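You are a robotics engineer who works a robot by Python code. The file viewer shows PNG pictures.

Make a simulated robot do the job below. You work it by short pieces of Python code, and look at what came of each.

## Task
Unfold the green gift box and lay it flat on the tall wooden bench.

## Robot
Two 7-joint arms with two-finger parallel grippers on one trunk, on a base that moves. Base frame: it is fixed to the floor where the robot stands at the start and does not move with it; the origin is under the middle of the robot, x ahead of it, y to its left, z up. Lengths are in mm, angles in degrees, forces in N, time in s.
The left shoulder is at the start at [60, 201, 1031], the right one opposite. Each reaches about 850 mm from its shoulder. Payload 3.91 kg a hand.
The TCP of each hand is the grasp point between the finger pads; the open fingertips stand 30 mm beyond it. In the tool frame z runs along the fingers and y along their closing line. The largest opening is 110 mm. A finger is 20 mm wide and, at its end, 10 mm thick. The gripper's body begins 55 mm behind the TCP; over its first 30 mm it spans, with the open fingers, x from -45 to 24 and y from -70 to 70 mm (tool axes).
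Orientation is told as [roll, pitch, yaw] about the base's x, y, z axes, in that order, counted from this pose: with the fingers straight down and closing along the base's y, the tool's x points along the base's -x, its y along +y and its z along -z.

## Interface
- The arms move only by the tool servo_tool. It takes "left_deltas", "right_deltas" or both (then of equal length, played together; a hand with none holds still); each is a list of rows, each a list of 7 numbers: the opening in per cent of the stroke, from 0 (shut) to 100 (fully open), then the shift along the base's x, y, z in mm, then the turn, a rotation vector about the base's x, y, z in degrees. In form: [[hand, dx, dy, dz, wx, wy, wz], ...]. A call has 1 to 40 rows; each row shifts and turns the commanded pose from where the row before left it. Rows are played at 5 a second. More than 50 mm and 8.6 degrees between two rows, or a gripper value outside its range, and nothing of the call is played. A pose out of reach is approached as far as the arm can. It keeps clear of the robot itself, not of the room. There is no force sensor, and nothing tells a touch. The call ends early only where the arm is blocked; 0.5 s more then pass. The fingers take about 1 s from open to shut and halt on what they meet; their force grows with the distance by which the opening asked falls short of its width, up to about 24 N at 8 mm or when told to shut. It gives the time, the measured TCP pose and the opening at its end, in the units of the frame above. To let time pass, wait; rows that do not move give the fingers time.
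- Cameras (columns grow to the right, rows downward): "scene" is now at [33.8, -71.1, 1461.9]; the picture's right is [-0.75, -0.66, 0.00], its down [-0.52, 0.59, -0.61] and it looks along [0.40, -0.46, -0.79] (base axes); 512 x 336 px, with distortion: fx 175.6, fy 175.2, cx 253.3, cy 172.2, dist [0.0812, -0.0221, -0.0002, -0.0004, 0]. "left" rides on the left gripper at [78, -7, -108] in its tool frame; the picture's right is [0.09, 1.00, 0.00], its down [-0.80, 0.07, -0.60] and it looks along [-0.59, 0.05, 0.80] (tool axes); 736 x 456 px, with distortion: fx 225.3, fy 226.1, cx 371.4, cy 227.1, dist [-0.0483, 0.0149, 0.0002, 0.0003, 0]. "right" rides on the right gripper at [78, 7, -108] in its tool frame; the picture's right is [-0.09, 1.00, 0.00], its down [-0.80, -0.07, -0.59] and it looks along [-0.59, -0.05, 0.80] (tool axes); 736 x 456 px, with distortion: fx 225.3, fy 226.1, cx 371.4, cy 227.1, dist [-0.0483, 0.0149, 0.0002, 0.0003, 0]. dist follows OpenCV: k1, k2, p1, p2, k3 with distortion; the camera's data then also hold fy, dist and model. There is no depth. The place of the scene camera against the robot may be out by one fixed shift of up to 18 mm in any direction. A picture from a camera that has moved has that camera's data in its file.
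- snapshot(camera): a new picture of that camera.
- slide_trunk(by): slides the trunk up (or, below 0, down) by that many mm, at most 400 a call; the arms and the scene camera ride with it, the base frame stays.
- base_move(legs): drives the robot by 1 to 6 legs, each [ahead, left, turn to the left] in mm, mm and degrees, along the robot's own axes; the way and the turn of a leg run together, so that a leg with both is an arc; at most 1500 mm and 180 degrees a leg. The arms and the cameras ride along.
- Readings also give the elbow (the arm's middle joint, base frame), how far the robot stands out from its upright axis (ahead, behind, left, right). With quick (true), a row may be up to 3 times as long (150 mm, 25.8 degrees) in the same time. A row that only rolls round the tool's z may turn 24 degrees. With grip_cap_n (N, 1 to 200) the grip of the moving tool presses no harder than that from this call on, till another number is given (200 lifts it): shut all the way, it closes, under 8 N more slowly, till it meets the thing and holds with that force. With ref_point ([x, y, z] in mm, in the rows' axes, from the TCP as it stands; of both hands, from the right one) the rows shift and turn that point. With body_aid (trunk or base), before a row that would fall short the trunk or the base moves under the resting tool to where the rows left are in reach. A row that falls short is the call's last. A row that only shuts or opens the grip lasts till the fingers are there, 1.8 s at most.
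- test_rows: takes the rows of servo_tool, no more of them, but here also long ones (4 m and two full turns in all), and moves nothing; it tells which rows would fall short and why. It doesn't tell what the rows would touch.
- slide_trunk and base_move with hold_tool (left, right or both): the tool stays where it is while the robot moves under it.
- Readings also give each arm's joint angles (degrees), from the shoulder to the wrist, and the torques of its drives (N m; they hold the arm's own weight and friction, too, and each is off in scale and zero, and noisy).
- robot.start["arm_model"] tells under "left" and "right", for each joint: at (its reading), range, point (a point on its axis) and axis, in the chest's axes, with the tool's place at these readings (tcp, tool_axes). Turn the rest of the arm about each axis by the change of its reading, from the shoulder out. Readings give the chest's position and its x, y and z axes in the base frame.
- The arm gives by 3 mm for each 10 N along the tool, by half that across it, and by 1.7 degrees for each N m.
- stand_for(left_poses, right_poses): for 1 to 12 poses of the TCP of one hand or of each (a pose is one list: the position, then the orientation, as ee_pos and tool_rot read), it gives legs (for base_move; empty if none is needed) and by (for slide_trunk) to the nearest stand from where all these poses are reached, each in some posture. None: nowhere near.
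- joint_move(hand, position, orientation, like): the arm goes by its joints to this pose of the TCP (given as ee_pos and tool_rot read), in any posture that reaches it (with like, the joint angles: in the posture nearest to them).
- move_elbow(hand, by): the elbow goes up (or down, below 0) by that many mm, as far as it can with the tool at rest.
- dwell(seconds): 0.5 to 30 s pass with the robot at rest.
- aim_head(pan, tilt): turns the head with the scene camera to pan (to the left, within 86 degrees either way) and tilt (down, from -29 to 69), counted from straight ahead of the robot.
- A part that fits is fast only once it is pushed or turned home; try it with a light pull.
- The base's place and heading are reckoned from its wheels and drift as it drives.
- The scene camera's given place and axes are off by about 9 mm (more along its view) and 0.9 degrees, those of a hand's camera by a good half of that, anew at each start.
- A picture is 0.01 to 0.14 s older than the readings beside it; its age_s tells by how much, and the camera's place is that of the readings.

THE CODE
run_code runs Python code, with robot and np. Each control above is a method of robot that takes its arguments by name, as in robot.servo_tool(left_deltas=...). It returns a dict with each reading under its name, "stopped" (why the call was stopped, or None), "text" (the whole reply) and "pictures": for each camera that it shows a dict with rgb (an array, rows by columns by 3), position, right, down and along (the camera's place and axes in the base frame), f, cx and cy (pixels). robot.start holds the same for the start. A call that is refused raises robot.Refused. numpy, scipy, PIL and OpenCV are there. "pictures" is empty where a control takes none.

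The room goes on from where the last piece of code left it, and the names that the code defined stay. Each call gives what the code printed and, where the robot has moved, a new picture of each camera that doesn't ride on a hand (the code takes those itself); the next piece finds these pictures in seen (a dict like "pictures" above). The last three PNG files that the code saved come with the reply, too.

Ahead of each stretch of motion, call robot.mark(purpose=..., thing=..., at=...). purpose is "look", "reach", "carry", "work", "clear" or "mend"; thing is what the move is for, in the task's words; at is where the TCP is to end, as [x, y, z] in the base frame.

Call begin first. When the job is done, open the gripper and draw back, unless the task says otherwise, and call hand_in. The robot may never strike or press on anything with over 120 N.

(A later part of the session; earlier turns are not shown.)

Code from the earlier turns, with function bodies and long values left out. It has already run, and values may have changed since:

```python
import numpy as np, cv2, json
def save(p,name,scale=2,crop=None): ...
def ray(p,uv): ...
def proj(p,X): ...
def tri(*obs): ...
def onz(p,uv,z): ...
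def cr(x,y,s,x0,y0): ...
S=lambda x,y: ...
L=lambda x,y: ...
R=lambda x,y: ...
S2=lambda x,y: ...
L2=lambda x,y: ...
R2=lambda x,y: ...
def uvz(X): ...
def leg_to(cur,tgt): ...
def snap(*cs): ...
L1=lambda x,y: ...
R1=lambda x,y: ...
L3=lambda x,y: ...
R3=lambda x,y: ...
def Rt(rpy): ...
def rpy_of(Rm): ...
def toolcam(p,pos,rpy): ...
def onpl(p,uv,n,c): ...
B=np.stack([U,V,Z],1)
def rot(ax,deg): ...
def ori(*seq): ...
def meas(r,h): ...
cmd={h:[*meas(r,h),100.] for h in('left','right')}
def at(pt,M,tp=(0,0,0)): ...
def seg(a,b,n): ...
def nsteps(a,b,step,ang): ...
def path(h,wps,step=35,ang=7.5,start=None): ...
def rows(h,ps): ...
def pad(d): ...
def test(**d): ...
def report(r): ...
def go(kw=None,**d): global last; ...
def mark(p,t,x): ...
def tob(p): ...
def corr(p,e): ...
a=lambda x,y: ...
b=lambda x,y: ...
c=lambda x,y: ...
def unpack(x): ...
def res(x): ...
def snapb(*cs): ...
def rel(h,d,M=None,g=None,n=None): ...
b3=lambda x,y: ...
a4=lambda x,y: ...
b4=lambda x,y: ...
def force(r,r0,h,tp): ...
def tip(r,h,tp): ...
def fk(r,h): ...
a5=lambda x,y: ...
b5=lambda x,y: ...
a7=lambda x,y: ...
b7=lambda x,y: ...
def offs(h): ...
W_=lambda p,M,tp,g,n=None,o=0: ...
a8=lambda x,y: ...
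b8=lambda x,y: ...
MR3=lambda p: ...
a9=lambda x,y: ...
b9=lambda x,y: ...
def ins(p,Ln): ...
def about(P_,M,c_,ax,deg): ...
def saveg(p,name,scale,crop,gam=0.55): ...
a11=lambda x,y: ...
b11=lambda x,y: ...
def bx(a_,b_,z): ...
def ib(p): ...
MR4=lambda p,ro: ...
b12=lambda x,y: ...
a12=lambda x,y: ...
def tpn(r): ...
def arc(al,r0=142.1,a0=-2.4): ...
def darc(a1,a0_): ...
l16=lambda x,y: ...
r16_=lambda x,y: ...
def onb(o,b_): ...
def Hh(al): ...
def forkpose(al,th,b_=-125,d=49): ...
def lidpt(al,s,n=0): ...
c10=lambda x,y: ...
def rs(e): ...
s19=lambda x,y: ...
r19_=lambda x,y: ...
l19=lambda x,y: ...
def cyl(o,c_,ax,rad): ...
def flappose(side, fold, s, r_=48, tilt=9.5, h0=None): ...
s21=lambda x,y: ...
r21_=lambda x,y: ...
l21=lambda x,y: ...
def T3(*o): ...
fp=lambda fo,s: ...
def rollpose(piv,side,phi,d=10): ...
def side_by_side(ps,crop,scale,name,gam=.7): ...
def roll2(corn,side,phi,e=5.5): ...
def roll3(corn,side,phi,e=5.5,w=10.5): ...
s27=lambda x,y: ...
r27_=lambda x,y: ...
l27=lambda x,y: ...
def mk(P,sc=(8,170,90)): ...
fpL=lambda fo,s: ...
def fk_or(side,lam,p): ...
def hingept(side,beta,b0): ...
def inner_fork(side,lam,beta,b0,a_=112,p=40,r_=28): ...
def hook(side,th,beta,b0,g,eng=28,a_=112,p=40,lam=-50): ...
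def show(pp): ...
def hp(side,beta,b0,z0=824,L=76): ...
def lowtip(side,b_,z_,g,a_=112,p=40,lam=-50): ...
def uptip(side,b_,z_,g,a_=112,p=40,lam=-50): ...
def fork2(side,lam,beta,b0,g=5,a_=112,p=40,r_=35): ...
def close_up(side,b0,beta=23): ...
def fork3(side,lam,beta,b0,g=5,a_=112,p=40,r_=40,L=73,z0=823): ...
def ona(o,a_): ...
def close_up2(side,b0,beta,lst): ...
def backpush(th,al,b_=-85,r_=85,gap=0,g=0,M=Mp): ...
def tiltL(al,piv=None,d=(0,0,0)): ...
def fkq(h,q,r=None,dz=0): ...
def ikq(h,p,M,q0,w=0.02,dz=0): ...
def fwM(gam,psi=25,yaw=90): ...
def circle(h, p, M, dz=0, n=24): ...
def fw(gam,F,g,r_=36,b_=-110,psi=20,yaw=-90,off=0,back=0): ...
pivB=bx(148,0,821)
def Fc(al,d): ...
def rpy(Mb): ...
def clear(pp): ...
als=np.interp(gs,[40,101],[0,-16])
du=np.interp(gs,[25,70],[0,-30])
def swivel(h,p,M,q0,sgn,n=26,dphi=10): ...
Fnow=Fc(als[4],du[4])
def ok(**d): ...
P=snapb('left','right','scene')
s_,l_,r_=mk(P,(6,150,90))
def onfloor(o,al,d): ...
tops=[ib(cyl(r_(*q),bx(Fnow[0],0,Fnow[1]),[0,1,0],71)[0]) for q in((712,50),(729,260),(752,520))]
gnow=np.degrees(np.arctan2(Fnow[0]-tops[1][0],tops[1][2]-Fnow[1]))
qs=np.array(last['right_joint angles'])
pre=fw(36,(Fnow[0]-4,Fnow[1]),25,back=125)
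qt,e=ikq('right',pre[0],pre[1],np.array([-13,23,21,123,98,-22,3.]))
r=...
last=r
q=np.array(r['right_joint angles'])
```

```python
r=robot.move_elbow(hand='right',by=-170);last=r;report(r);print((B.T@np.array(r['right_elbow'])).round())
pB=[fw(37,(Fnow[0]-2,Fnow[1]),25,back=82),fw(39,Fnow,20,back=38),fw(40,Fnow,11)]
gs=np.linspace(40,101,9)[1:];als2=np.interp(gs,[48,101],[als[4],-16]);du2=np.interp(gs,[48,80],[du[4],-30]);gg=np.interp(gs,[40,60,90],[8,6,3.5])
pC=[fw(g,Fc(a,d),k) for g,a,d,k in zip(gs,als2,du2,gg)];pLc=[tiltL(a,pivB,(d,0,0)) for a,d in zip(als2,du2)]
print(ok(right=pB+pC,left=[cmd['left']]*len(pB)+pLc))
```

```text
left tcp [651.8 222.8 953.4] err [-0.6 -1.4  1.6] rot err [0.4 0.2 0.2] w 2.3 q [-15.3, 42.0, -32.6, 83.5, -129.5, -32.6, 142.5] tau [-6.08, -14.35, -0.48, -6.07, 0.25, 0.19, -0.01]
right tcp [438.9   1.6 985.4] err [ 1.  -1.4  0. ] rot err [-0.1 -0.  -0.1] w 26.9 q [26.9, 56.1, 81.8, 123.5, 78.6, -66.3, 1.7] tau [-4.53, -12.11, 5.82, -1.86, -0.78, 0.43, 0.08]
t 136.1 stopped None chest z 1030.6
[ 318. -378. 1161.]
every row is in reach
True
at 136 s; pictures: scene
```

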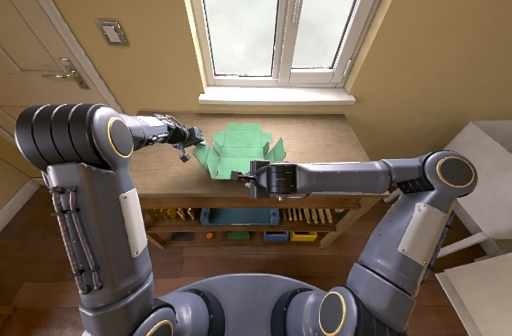

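```python
mark('reach','front wall of the green gift box',pB[-1][0])
r=go(right=pB)
if r['stopped'] is None and ok(right=pC,left=pLc):
    mark('work','front wall of the green gift box',pC[-1][0])
    r=go(right=pC,left=pLc)
print((B.T@np.array(r['right_elbow'])).round())
P=snapb('left','right','scene')
saveg(P['scene'],'s.png',6,(150,90,350,230),0.8)
saveg(P['left'],'l.png',2,None,0.8)
saveg(P['right'],'r.png',2,None,0.8)
```

```text
left tcp [652.1 223.  953.2] err [-0.4 -1.2  1.4] rot err [0.4 0.2 0.2] w 2.3 q [-15.3, 41.9, -32.6, 83.5, -129.5, -32.6, 142.5] tau [-5.87, -15.01, -0.23, -5.97, 0.25, 0.16, -0.07]
right tcp [507.9  46.7 887.4] err [ 0.5  1.  -0.2] rot err [-0.3  0.3  0. ] w 12.2 q [19.2, 72.0, 64.0, 112.6, 54.9, -61.0, 5.3] tau [-4.57, -14.23, 6.95, 0.02, -0.83, 0.31, 0.11]
t 137.1 stopped None chest z 1030.8
every row is in reach
left tcp [670.  223.9 957.6] err [-1.  -0.3  0.5] rot err [ 0.3 -0.1 -0. ] w 2.3 q [-18.0, 49.6, -41.8, 69.6, -135.0, -49.4, 157.1] tau [-6.37, -15.42, -1.45, -6.37, 0.11, -0.28, -0.02]
right tcp [486.8  46.4 850.5] err [ 0.6  0.6 -0.7] rot err [ 0.3  0.2 -0.1] w 4.0 q [15.7, 93.9, 30.6, 113.1, -35.7, -96.0, 27.3] tau [-4.19, -13.13, 5.61, 2.72, -0.71, -0.53, 0.06]
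t 139.5 stopped None chest z 1030.8
[ 390. -273.  978.]
at 140 s; pictures: scene, s.png, l.png, r.png
```

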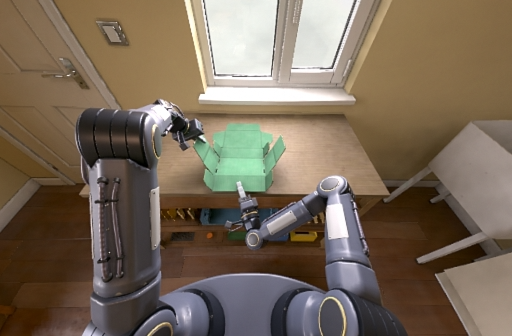

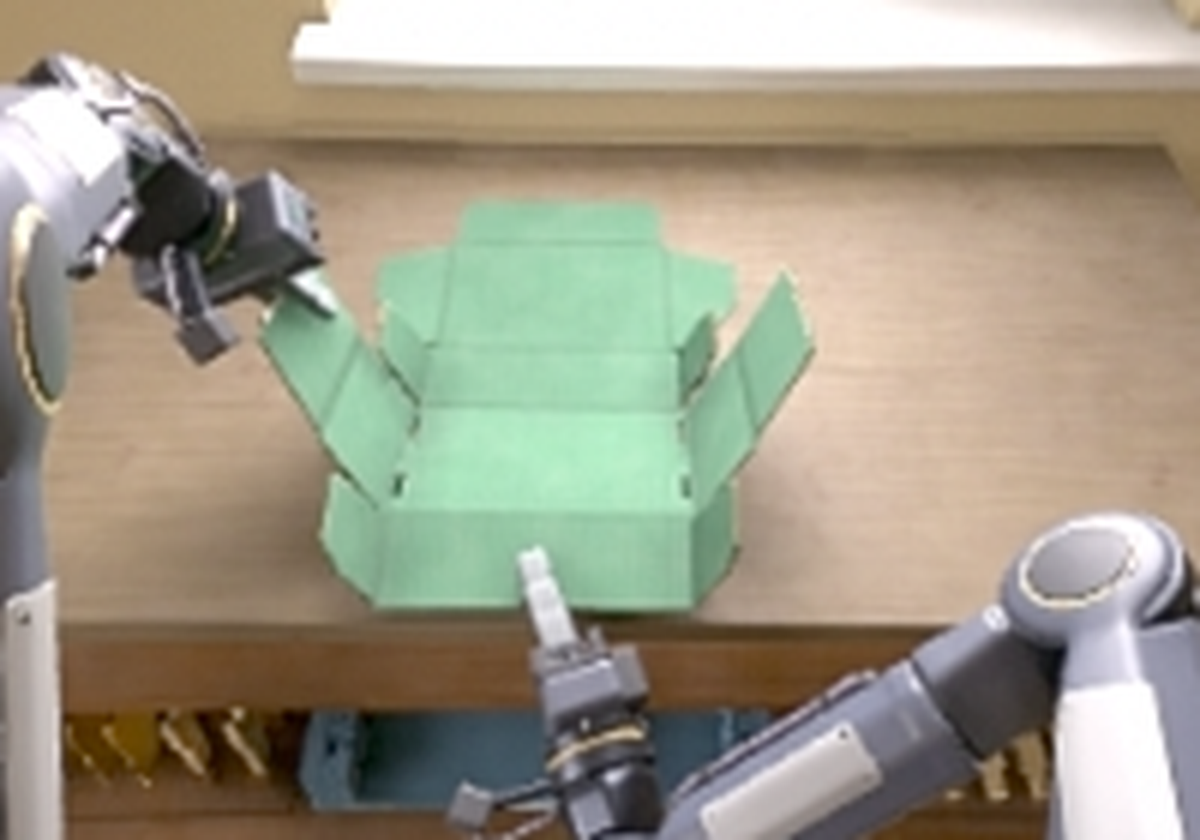

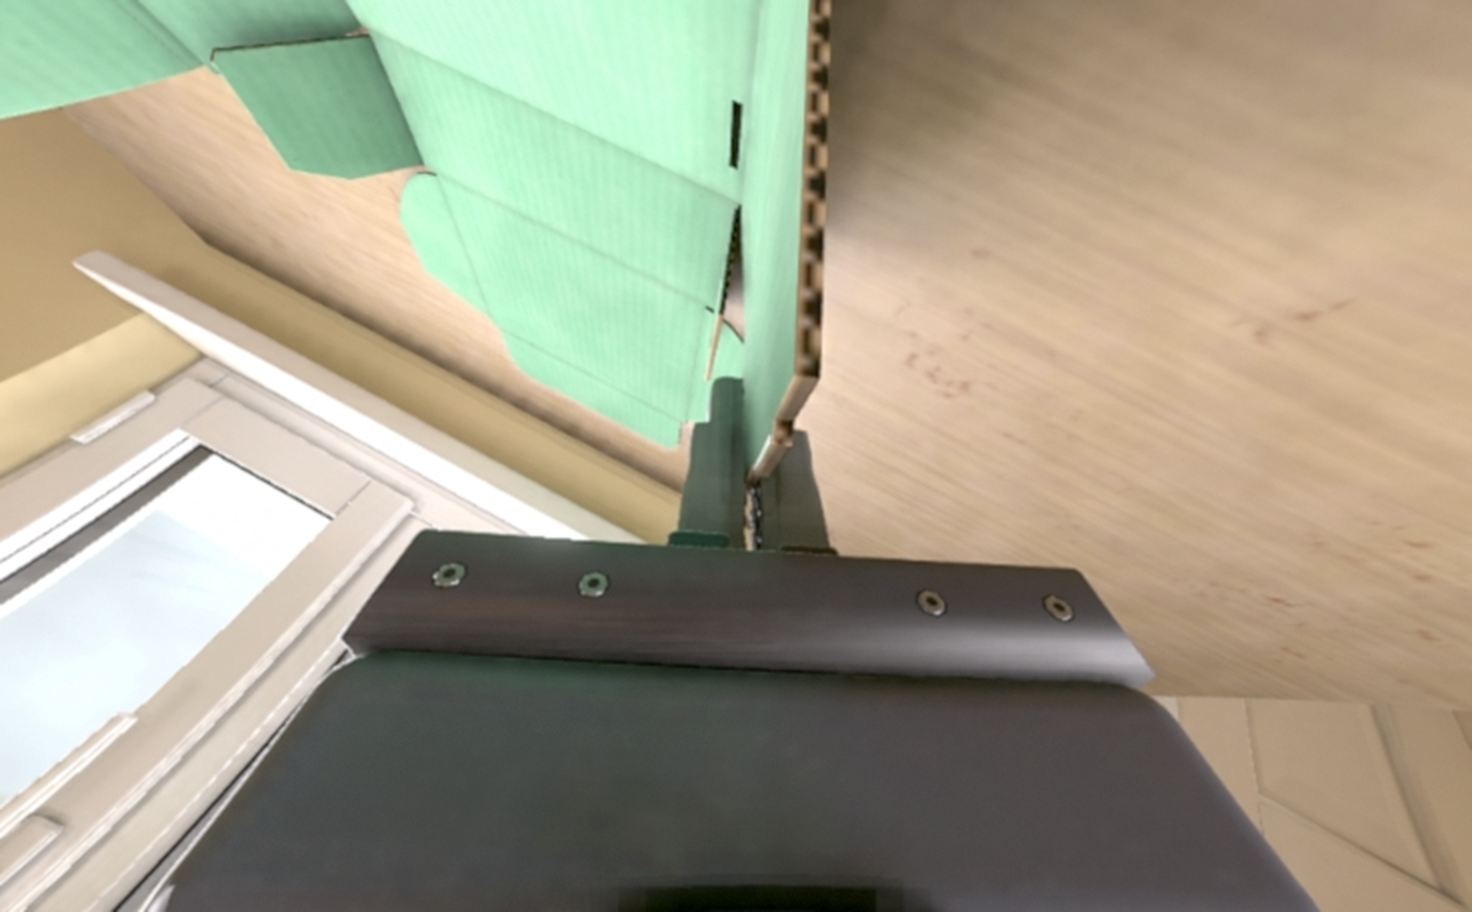

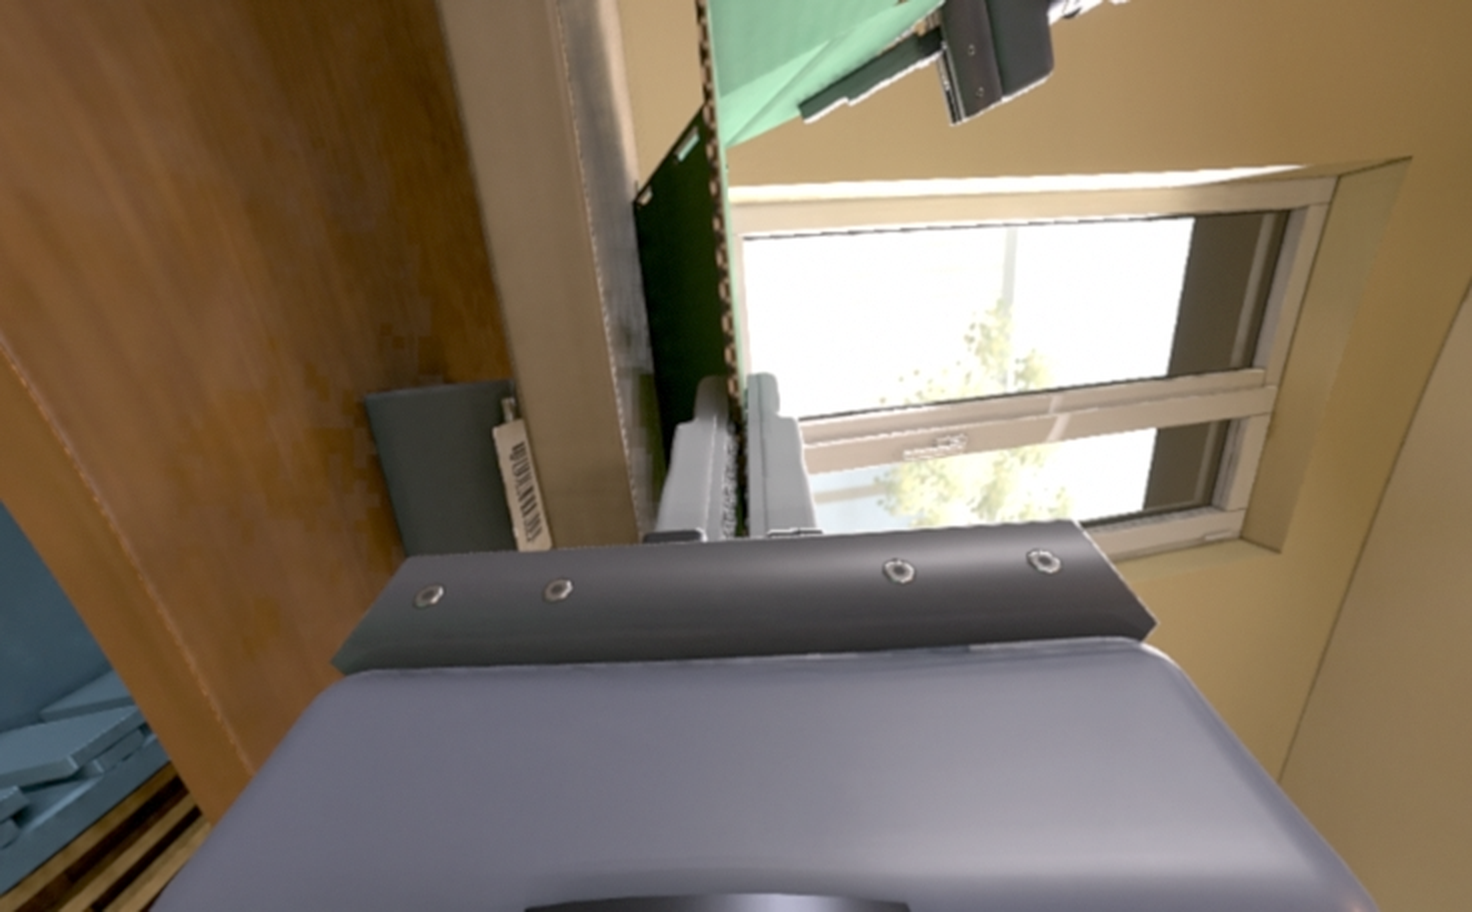

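```python
s_,l_,r_=mk(P,(6,150,90))
print('back crease',T3(s_(678,412),l_(367,32)),T3(s_(420,406),l_(738,207)))
print('front crease L',T3(s_(381,511),r_(708,103)), onb(s_(381,511),-6),onb(s_(692,517),-227))
print('front edge',onb(s_(375,605),-6),onb(s_(692,608),-227), [ona(r_(*q),-93).tolist() for q in((702,10),(722,220),(736,400))])
print('slots under',[onb(r_(*q),-10).tolist() for q in((697,135),(680,160),(651,188),(640,204))])
print('lid crease',T3(s_(672,348),l_(436,175)),T3(s_(438,344),l_(707,309)))
print('tip',ib(tip(r,'right',(0,0,30))), 'cam',ib(P['right']['position']))
save(P['scene'],'s.png',10,(190,115,295,200))
```

```text
back crease (array([ 117.4, -223.8,  822.7]), [3.8, 3.8]) (array([125.5,  -7.4, 815.3]), [1.5, 1.5])
front crease L (array([-19.2,  -3.8, 860.8]), [2.5, 2.5]) [-32.9  -6.  877.9] [ -17.9 -227.   852.1]
front edge [-94.2  -6.  852.2] [ -73.1 -227.   814.5] [[-93.0, -19.4, 852.0], [-93.0, -61.8, 852.3], [-93.0, -105.4, 851.7]]
slots under [[-0.3, -10.0, 857.4], [27.7, -10.0, 851.0], [68.8, -10.0, 836.0], [100.2, -10.0, 828.0]]
lid crease (array([ 193.7, -220.9,  820. ]), [2.5, 2.5]) (array([199.1, -14.8, 816.5]), [2.1, 2.1])
tip [ -57.5 -109.4  855.9] cam [-210.4  -85.9  836.8]
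at 140 s; pictures: s.png
```

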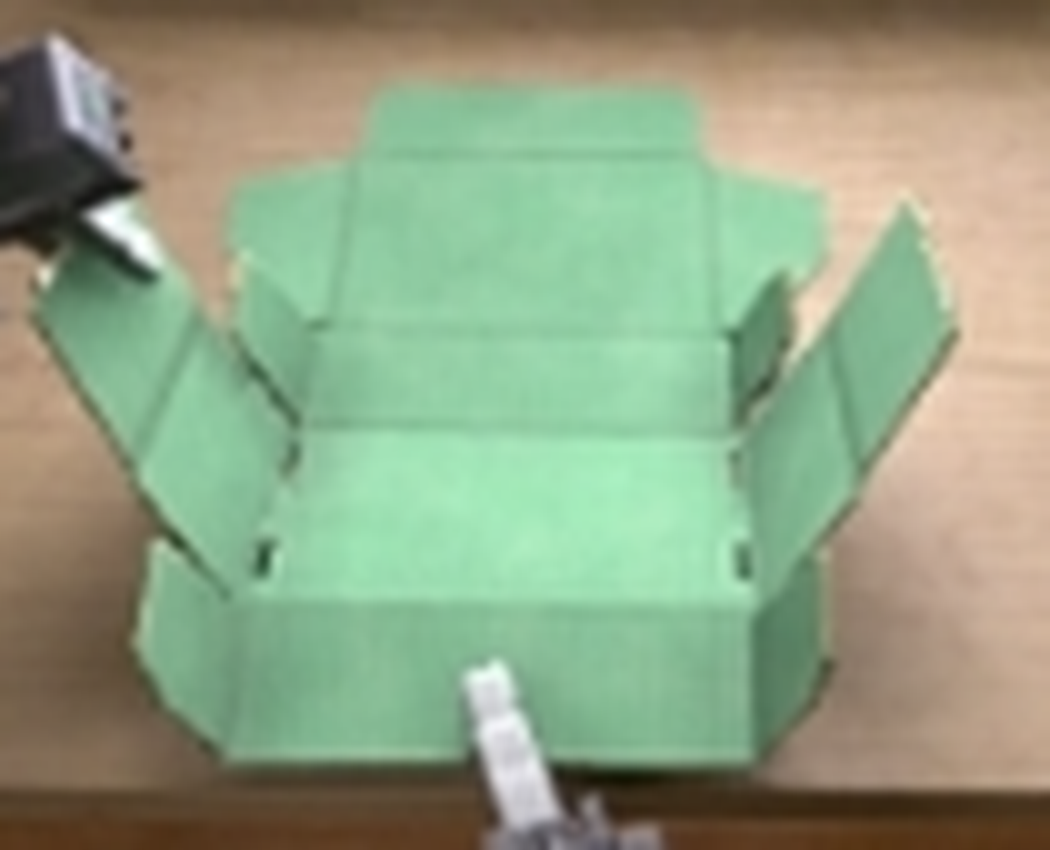

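```python
aF=-22.;bc=-116.
def zc(rho): return max(841,828+113*np.sin(np.radians(abs(rho))))
def TB(rho,x,y,zz=0):
    # blank-local point (x from front crease, y = b, zz over inner face) to bench frame
    drop=(zc(rho)-113*np.sin(np.radians(abs(rho)))-825)*np.clip(x/147,0,1)
    return bx(aF,bc,zc(rho)-drop)+rot('u',rho)@[x,y-bc,zz]
def holdR(rho,g=0):
    M=rot('u',rho)@fwM(90,20,-90);return [at(TB(rho,-36,-110,-1.5),M,(0,0,30)),M,g]
def push(side,rho,phi,x,r_,M,g=0,gap=0,ycr=None):
    ycr=(-3 if side>0 else -229) if ycr is None else ycr
    t=np.radians(phi);Q=rot('u',rho);d=Q@[0,side*np.cos(t),np.sin(t)];n=Q@[0,-side*np.sin(t),np.cos(t)]
    c=TB(rho,x,ycr)+r_*d
    if g>10: y0=-side*g*.55;ys=(y0,y0-side*7);ref=(0,y0,30)
    else: ys=(-7.5,7.5);ref=(0,0,30)
    m=min(n@(M@(np.array([xx,yy,30])-ref)) for xx in(-10,10) for yy in ys)
    return [at(c+n*(gap-m),M,ref),M,g]
def free(rho,x,y,zz,M,g=0): return [at(TB(rho,x,y,zz),M,(0,0,30)),M,g]
# relax
R1=[fw(95.5,Fc(-11.5,-28),3.5),fw(90,Fc(-7,-24.5),0)];L1=[tiltL(-11.5,pivB,(-28,0,0)),tiltL(-7,pivB,(-24.5,0,0))]
print(Fc(-7,-24.5));show(R1+[holdR(0)]);show(L1)
n=10;ph=np.linspace(58,-28,n);rh=np.interp(np.arange(n),[0,1,7],[0,0,12]);ln=np.interp(np.arange(n),[0,6],[23,0]);gq=np.interp(np.arange(n),[0,3],[25,75]);xs=np.interp(np.arange(n),[0,2],[105,80])
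L2=[push(1,rh[i],ph[i],xs[i],np.interp(i,[0,2],[112,102]),fk_or(1,ln[i],34),gq[i],gap=2 if i==0 else 0) for i in range(n)];R2=[holdR(x) for x in rh]
show(L2);clear(R1+R2)
ok(left=L1+L2,right=R1+R2)
```

```text
(np.float64(-22.160545604464005), np.float64(840.8998857838393))
0 g 3.5 tip+ [ -59.7 -110.   850.7] tip- [ -59.3 -110.   846.9] z [0.94 0.34 0.09] x [-0.34  0.94 -0.03]
1 g 0 tip+ [ -58.2 -110.   840.9] tip- [ -58.2 -110.   840.9] z [ 0.94  0.34 -0.  ] x [-0.34  0.94 -0.  ]
2 g 0 tip+ [ -58.  -110.   839.5] tip- [ -58.  -110.   839.5] z [ 0.94  0.34 -0.  ] x [-0.34  0.94 -0.  ]
0 g 0.0 tip+ [105.1  48.8 930.8] tip- [105.1  48.8 930.8] z [ 0.49 -0.31 -0.81] x [-0.87 -0.26 -0.42]
1 g 0.0 tip+ [100.1  48.8 929.3] tip- [100.1  48.8 929.3] z [ 0.55 -0.31 -0.77] x [-0.83 -0.26 -0.49]
0 g 25.0 tip+ [ 83.   79.2 915.3] tip- [ 83.   53.9 926.1] z [ 0.56 -0.32 -0.76] x [-0.83 -0.22 -0.51]
1 g 41.7 tip+ [ 70.5 109.7 897.4] tip- [ 70.5  66.4 912.4] z [ 0.56 -0.27 -0.78] x [-0.83 -0.18 -0.53]
2 g 58.3 tip+ [ 58.  133.9 890.5] tip- [ 58.   72.  907.5] z [ 0.56 -0.22 -0.8 ] x [-0.83 -0.15 -0.54]
3 g 75.0 tip+ [ 58.  160.6 887.4] tip- [ 58.   79.8 903.8] z [ 0.56 -0.17 -0.81] x [-0.83 -0.11 -0.55]
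4 g 75.0 tip+ [ 58.  168.  888.1] tip- [ 58.   86.2 899.1] z [ 0.56 -0.11 -0.82] x [-0.83 -0.07 -0.55]
5 g 75.0 tip+ [ 58.  173.5 889.1] tip- [ 58.   91.2 894.6] z [ 0.56 -0.06 -0.83] x [-0.83 -0.04 -0.56]
6 g 75.0 tip+ [ 58.  177.  889.9] tip- [ 58.   94.5 889.9] z [ 0.56  0.   -0.83] x [-0.83  0.   -0.56]
7 g 75.0 tip+ [ 58.  178.6 884.5] tip- [ 58.   96.1 884.5] z [ 0.56  0.   -0.83] x [-0.83  0.   -0.56]
8 g 75.0 tip+ [ 58.  179.1 868.2] tip- [ 58.   96.6 868.2] z [ 0.56  0.   -0.83] x [-0.83  0.   -0.56]
9 g 75.0 tip+ [ 58.  177.1 852.3] tip- [ 58.   94.6 852.3] z [ 0.56  0.   -0.83] x [-0.83  0.   -0.56]
25.0 [455. -15. 773.] finger low 825.0
30.6 [449. -15. 771.] finger low 826.9
30.5 [450. -15. 770.] finger low 825.5
30.5 [450. -15. 770.] finger low 825.5
30.5 [450. -13. 767.] finger low 824.4
30.5 [450. -10. 765.] finger low 823.3
30.5 [450.  -8. 763.] finger low 822.2
30.5 [450.  -5. 764.] finger low 823.9
30.5 [450.  -2. 766.] finger low 826.7
30.5 [450.   1. 768.] finger low 829.6
30.5 [450.   1. 768.] finger low 829.6
30.5 [450.   1. 768.] finger low 829.6
every row is in reach
at 140 s; pictures: scene
```

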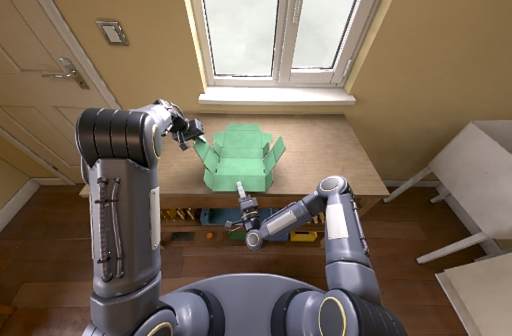

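```python
def zc(rho): return max(845,831+113*np.sin(np.radians(abs(rho))))
R1=[fw(95.5,Fc(-12,-28),3.5),fw(90,Fc(-8.5,-24.8),0)];L1=[tiltL(-12,pivB,(-28,0,0)),tiltL(-8.5,pivB,(-24.8,0,0))]
print(Fc(-8.5,-24.8))
L1o=[[L1[-1][0].copy(),L1[-1][1],22.]];R1o=[R1[-1]]
n=10;ph=np.linspace(56,-28,n);rh=np.interp(np.arange(n),[0,7],[0,12]);ln=np.interp(np.arange(n),[0,6],[21,0]);gq=np.interp(np.arange(n),[0,3],[35,70]);xs=np.interp(np.arange(n),[0,1],[85,62])
L2=[push(1,rh[i],ph[i],xs[i],np.interp(i,[0,1],[108,102]),fk_or(1,ln[i],34),gq[i],gap=1 if i==0 else 0) for i in range(n)];R2=[holdR(x) for x in rh]
ML=fk_or(1,0,34)
def earpush(side,rho,x,M,n=6,p0=62,p1=-28,r_=52):
    return [push(side,rho,f,x,r_,M,0,ycr=-6 if side>0 else -226) for f in np.linspace(p0,p1,n)]
def earpre(side,rho,x,M,gap=13,phi=70,r_=52): return push(side,rho,phi,x,r_,M,0,gap=gap,ycr=-6 if side>0 else -226)
MR=fk_or(1,18,36)
coarse=[L1[-1],L2[3],L2[-1],earpre(1,12,-36,ML),earpush(1,12,-36,ML)[-1],earpre(1,12,184,ML),earpush(1,12,184,ML)[-1],
 push(-1,0,62,50,102,MR,0,gap=10),push(-1,-12,-28,50,102,MR,0),earpre(-1,-12,184,MR),earpush(-1,-12,184,MR)[-1],earpre(-1,-12,-36,MR),earpush(-1,-12,-36,MR)[-1],free(0,30,-116,5,MR)]
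cr_=[R1[-1],R2[3]]+[holdR(12)]*5+[holdR(0)]+[holdR(-12)]*5+[holdR(0)]
show(coarse)
ok(left=coarse,right=cr_)
```

```text
(np.float64(-21.889713091942554), np.float64(844.7060151627766))
0 g 0.0 tip+ [102.6  48.8 929.8] tip- [102.6  48.8 929.8] z [ 0.53 -0.31 -0.79] x [-0.84 -0.26 -0.47]
1 g 70.0 tip+ [ 40.  155.4 896.1] tip- [ 40.   79.7 910.1] z [ 0.56 -0.15 -0.82] x [-0.83 -0.1  -0.55]
2 g 70.0 tip+ [ 40.  171.6 854.4] tip- [ 40.   94.6 854.4] z [ 0.56  0.   -0.83] x [-0.83  0.   -0.56]
3 g 0 tip+ [-58.  -22.2 931.8] tip- [-58.  -22.2 931.8] z [ 0.56  0.   -0.83] x [-0.83  0.   -0.56]
4 g 0 tip+ [-58.   43.6 870.2] tip- [-58.   43.6 870.2] z [ 0.56  0.   -0.83] x [-0.83  0.   -0.56]
5 g 0 tip+ [162.  -22.2 925.8] tip- [162.  -22.2 925.8] z [ 0.56  0.   -0.83] x [-0.83  0.   -0.56]
6 g 0 tip+ [162.   43.6 864.2] tip- [162.   43.6 864.2] z [ 0.56  0.   -0.83] x [-0.83  0.   -0.56]
7 g 0 tip+ [  28.  -259.7  937.4] tip- [  28.  -259.7  937.4] z [ 0.59 -0.25 -0.77] x [-0.81 -0.18 -0.56]
8 g 0 tip+ [  28.  -327.1  856.5] tip- [  28.  -327.1  856.5] z [ 0.59 -0.25 -0.77] x [-0.81 -0.18 -0.56]
9 g 0 tip+ [ 162.  -208.7  926. ] tip- [ 162.  -208.7  926. ] z [ 0.59 -0.25 -0.77] x [-0.81 -0.18 -0.56]
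10 g 0 tip+ [ 162.  -276.1  865.7] tip- [ 162.  -276.1  865.7] z [ 0.59 -0.25 -0.77] x [-0.81 -0.18 -0.56]
11 g 0 tip+ [ -58.  -208.7  932. ] tip- [ -58.  -208.7  932. ] z [ 0.59 -0.25 -0.77] x [-0.81 -0.18 -0.56]
12 g 0 tip+ [ -58.  -276.1  871.7] tip- [ -58.  -276.1  871.7] z [ 0.59 -0.25 -0.77] x [-0.81 -0.18 -0.56]
13 g 0 tip+ [   8.  -116.   845.9] tip- [   8.  -116.   845.9] z [ 0.59 -0.25 -0.77] x [-0.81 -0.18 -0.56]
left hand would fall short: row 11, 13 (row 11: joint 7 at its end (1 is at the shoulder); short by 55.0 mm and 0.0 degrees; another posture of the arm reaches the last pose; with body_aid the robot looks for a place from which the rows are in reach)
at 140 s; pictures: scene
```

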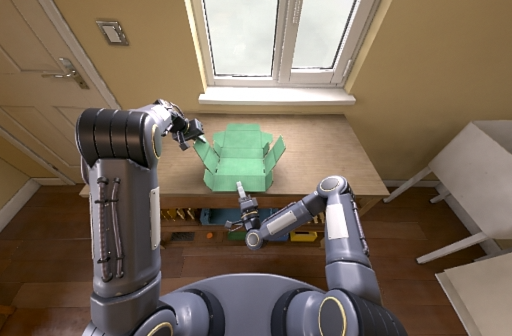

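```python
clear(R1+R2)
if ok(left=L1+L1o+L2,right=R1+R1o+R2):
    mark('work','left side wall of the green gift box',L2[-1][0])
    r=go(left=L1+L1o+L2,right=R1+R1o+R2)
    print((B.T@np.array(r['right_elbow'])).round(),(B.T@np.array(r['left_elbow'])).round())
P=snapb('left','right','scene')
saveg(P['scene'],'s.png',6,(150,90,350,230),0.8)
saveg(P['left'],'l.png',2,None,0.8)
saveg(P['right'],'r.png',2,None,0.8)
```

```text
24.7 [455. -15. 774.] finger low 826.2
30.4 [450. -15. 775.] finger low 830.7
30.5 [450. -15. 774.] finger low 829.5
30.5 [450. -13. 772.] finger low 828.5
30.5 [450. -11. 770.] finger low 827.6
30.5 [450.  -9. 768.] finger low 826.7
30.5 [450.  -6. 766.] finger low 825.7
30.5 [450.  -4. 767.] finger low 827.7
30.5 [450.  -2. 769.] finger low 830.1
30.5 [450.   1. 771.] finger low 832.6
30.5 [450.   1. 771.] finger low 832.6
30.5 [450.   1. 771.] finger low 832.6
every row is in reach
left tcp [594.6 299.3 878.7] err [-0.6  0.2 -0.5] rot err [0.4 0.1 0.2] w 76.6 q [-14.2, 41.9, -34.8, 98.4, -127.8, -11.3, 119.4] tau [-5.86, -12.63, -1.24, -5.42, -0.2, 0.25, -0.01]
right tcp [485.3  46.5 850.9] err [-0.5  0.3 -1.2] rot err [-0.4  0.  -0.1] w 2.8 q [19.8, 94.9, 36.6, 116.2, -31.3, -91.2, 35.1] tau [-5.08, -12.04, 6.41, 2.87, -1.47, -0.62, 0.2]
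t 143.1 stopped None chest z 1030.8
[ 383. -293.  962.] [ 282.  241. 1289.]
at 143 s; pictures: scene, s.png, l.png, r.png
```

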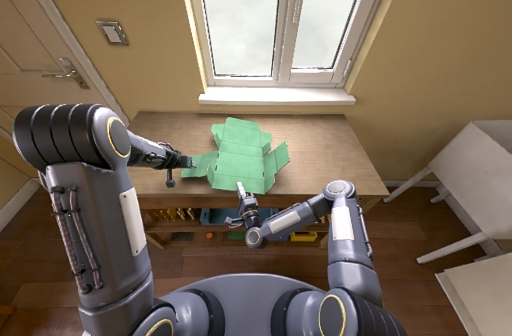

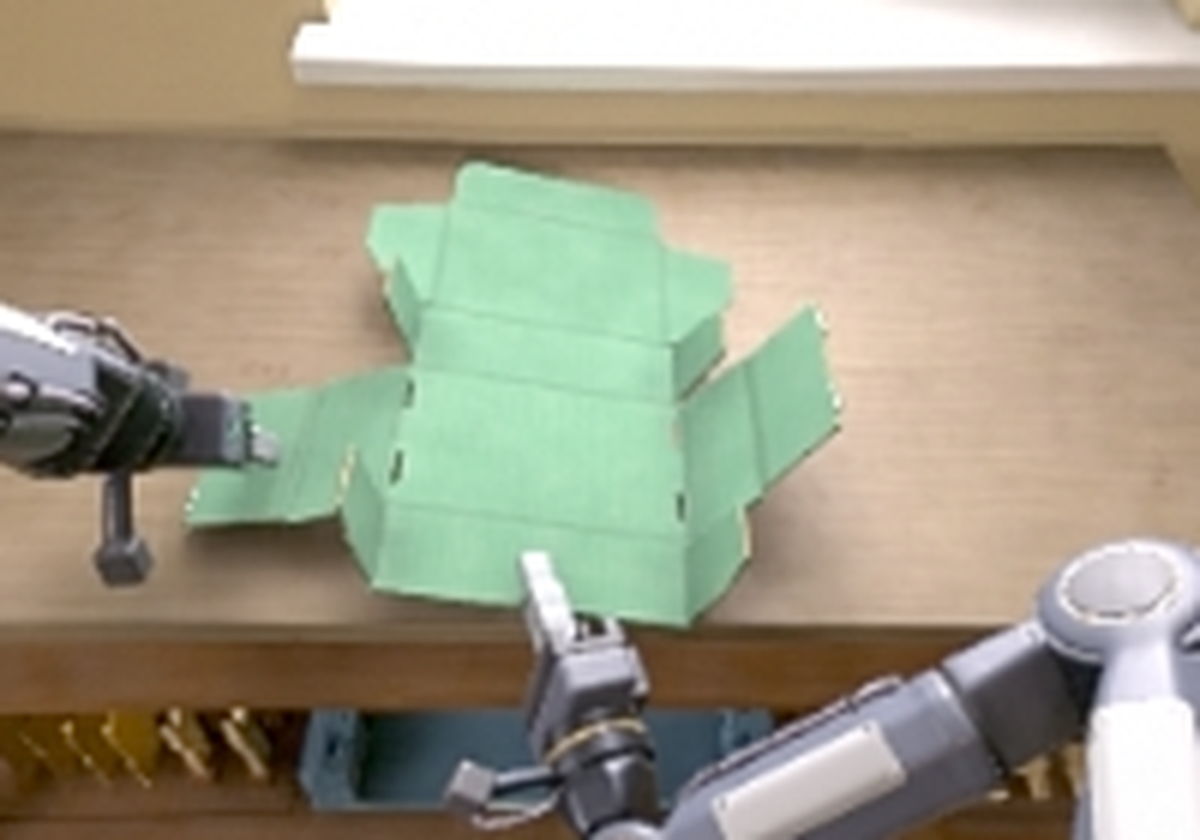

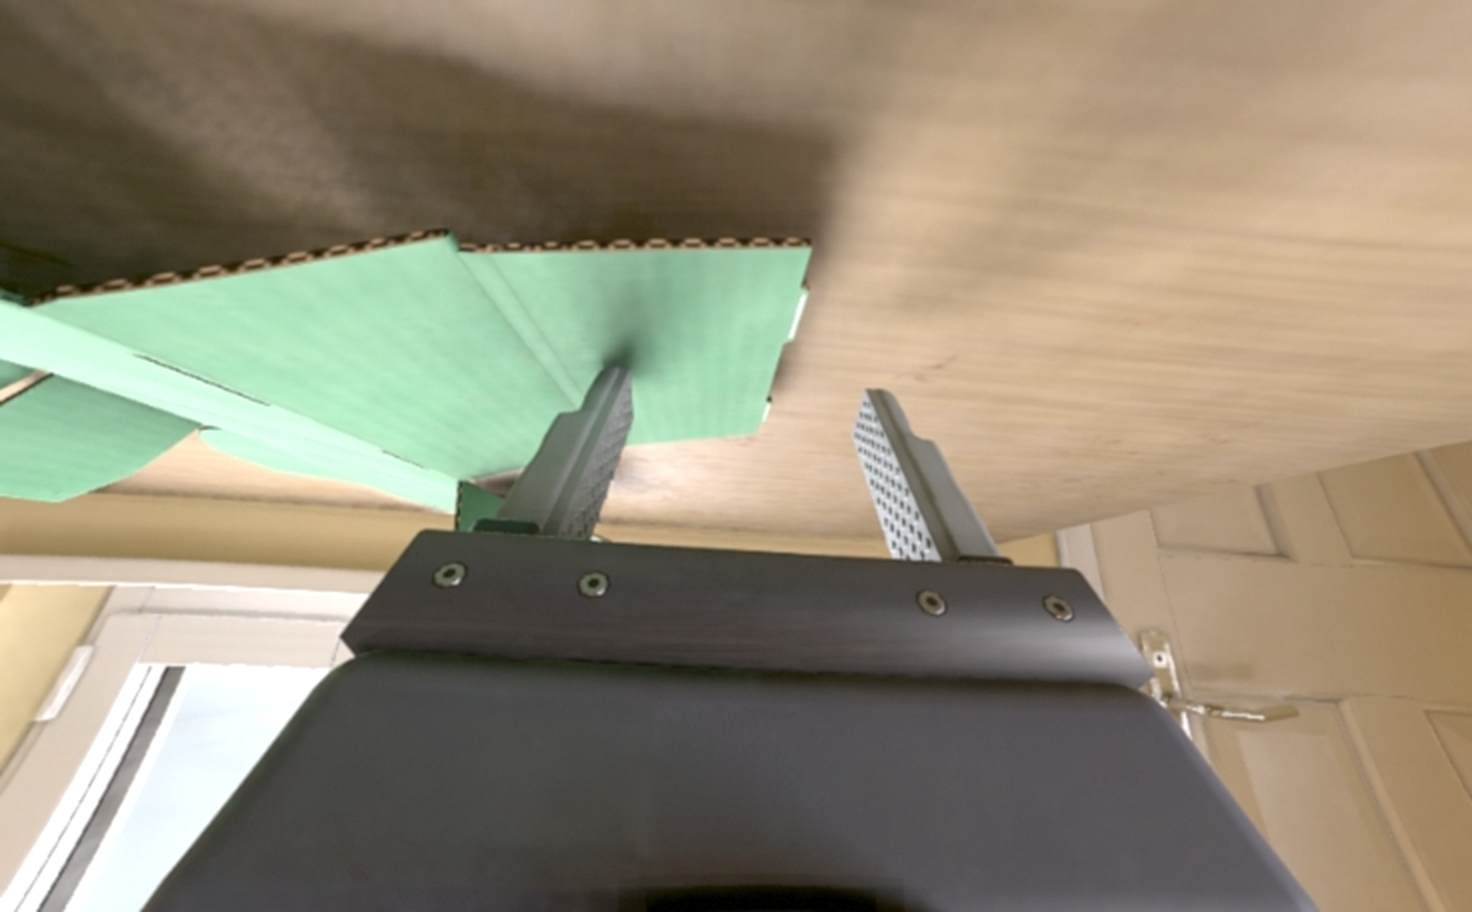

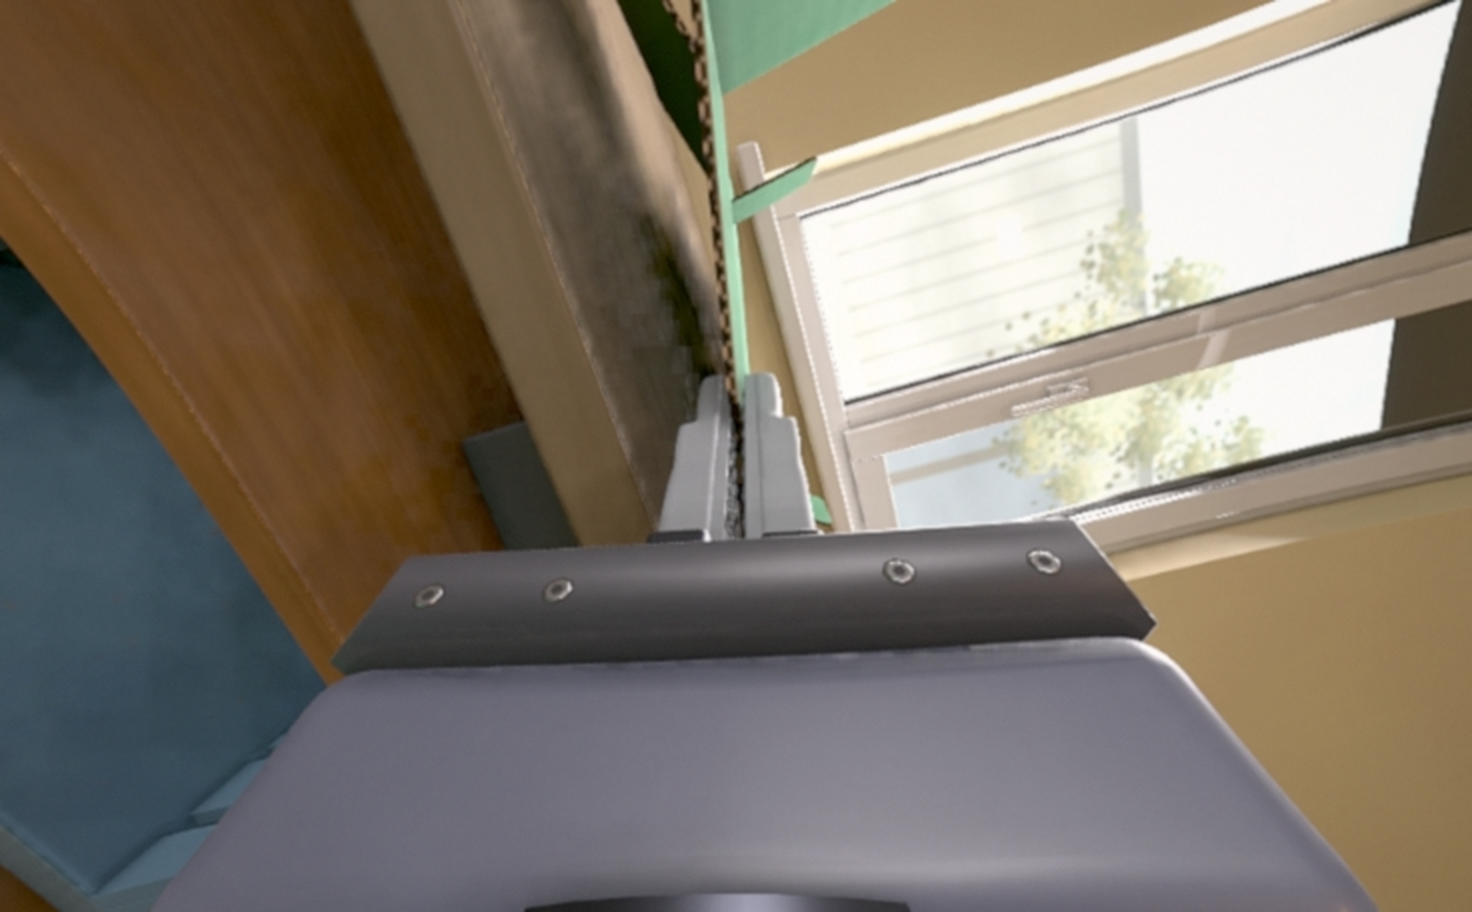

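```python
s_,l_,r_=mk(P,(6,150,90))
print('side front edge',ona(l_(32,302),-21),ona(l_(447,233),-21),ona(l_(458,247),-17),ona(l_(810,243),-17))
print('tri',T3(l_(447,233),s_(292,522)),T3(l_(810,243),s_(187,525)),T3(l_(32,302),s_(383,503)),T3(l_(470,478),s_(412,366)))
print('front edge',[ona(r_(*q),-94).tolist() for q in((697,10),(715,200),(733,380))])
print('right back ear',T3(l_(200,428),s_(672,345)))
print('model',ib(TB(12,0,-3)),ib(TB(12,147,-3)),ib(TB(12,219,-226)))
print('left back ear top',T3(r_(815,158),s_(386,280)),T3(r_(812,180),s_(400,260)))
```

```text
side front edge [-21.   -5.7 875. ] [-21.   62.6 849.5] [-17.   63.  849.5] [-17.  143.1 839.5]
tri (array([-22.6,  63.6, 850.6]), [0.3, 0.3]) (array([-16.8, 142.9, 838.6]), [0.5, 0.5]) (array([-22.2,  -5.2, 874.6]), [1.0, 1.0]) (array([128.3,  -4.4, 862.5]), [3.9, 3.9])
front edge [[-94.0, -20.4, 870.6], [-94.0, -57.9, 863.0], [-94.0, -100.1, 854.8]]
right back ear (array([ 190.5, -219.7,  826.1]), [2.1, 2.1])
model [-22.   -5.5 878. ] [125.   -5.5 872. ] [ 197.  -223.6  825.6]
left back ear top (array([143.4,   5.5, 934.3]), [1.7, 1.7]) (array([167.9,  -1.8, 933.2]), [1.8, 1.8])
at 143 s; pictures: none, as the robot has not moved
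```

```python
pl=[free(12,62,125,-12,ML,55),free(12,58,100,22,ML,30),free(12,48,60,45,ML,8),free(12,36,15,55,ML,0),free(12,12,-12,57,ML,0)]
pl+=path('left',[earpre(1,12,-36,ML)],start=pl[-1],step=45)
show([cmd['left']]+pl)
if ok(left=pl):
    mark('reach','left front ear of the green gift box',pl[-1][0])
    r=go(left=pl)
P=snapb('left','right','scene')
saveg(P['scene'],'s.png',6,(150,90,350,230),0.8)
saveg(P['left'],'l.png',2,None,0.8)
saveg(P['right'],'r.png',2,None,0.8)
```

```text
0 g 70.0 tip+ [ 40.  171.6 854.4] tip- [ 40.   94.6 854.4] z [ 0.56  0.   -0.83] x [-0.83  0.   -0.56]
1 g 55 tip+ [ 40.  152.5 890.3] tip- [ 40.   92.  890.3] z [ 0.56  0.   -0.83] x [-0.83  0.   -0.56]
2 g 30 tip+ [ 36.  107.2 918.6] tip- [ 36.   74.2 918.6] z [ 0.56  0.   -0.83] x [-0.83  0.   -0.56]
3 g 8 tip+ [ 26.   51.2 933.1] tip- [ 26.   42.4 933.1] z [ 0.56  0.   -0.83] x [-0.83  0.   -0.56]
4 g 0 tip+ [ 14.    0.7 934.1] tip- [ 14.    0.7 934.1] z [ 0.56  0.   -0.83] x [-0.83  0.   -0.56]
5 g 0 tip+ [-10.  -26.1 931.4] tip- [-10.  -26.1 931.4] z [ 0.56  0.   -0.83] x [-0.83  0.   -0.56]
6 g 0.0 tip+ [-34.  -24.1 931.6] tip- [-34.  -24.1 931.6] z [ 0.56  0.   -0.83] x [-0.83  0.   -0.56]
7 g 0.0 tip+ [-58.  -22.2 931.8] tip- [-58.  -22.2 931.8] z [ 0.56  0.   -0.83] x [-0.83  0.   -0.56]
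every row is in reach
left tcp [497.4 144.7 956.5] err [ 0.2  0.9 -0.2] rot err [0.4 0.1 0.1] w 0.0 q [-66.5, 42.7, -66.6, 117.6, -129.7, -15.7, 145.4] tau [-3.34, -8.17, -2.84, -5.11, -0.19, 0.4, -0.11]
right tcp [485.   44.8 852.1] err [-0.8 -1.4 -0. ] rot err [-0.  -0.1 -0.1] w 2.8 q [19.8, 94.8, 36.7, 116.1, -31.3, -91.0, 35.3] tau [-4.69, -12.55, 6.52, 3.23, -1.28, -0.5, 0.09]
t 145.5 stopped None chest z 1031.1
at 146 s; pictures: scene, s.png, l.png, r.png
```

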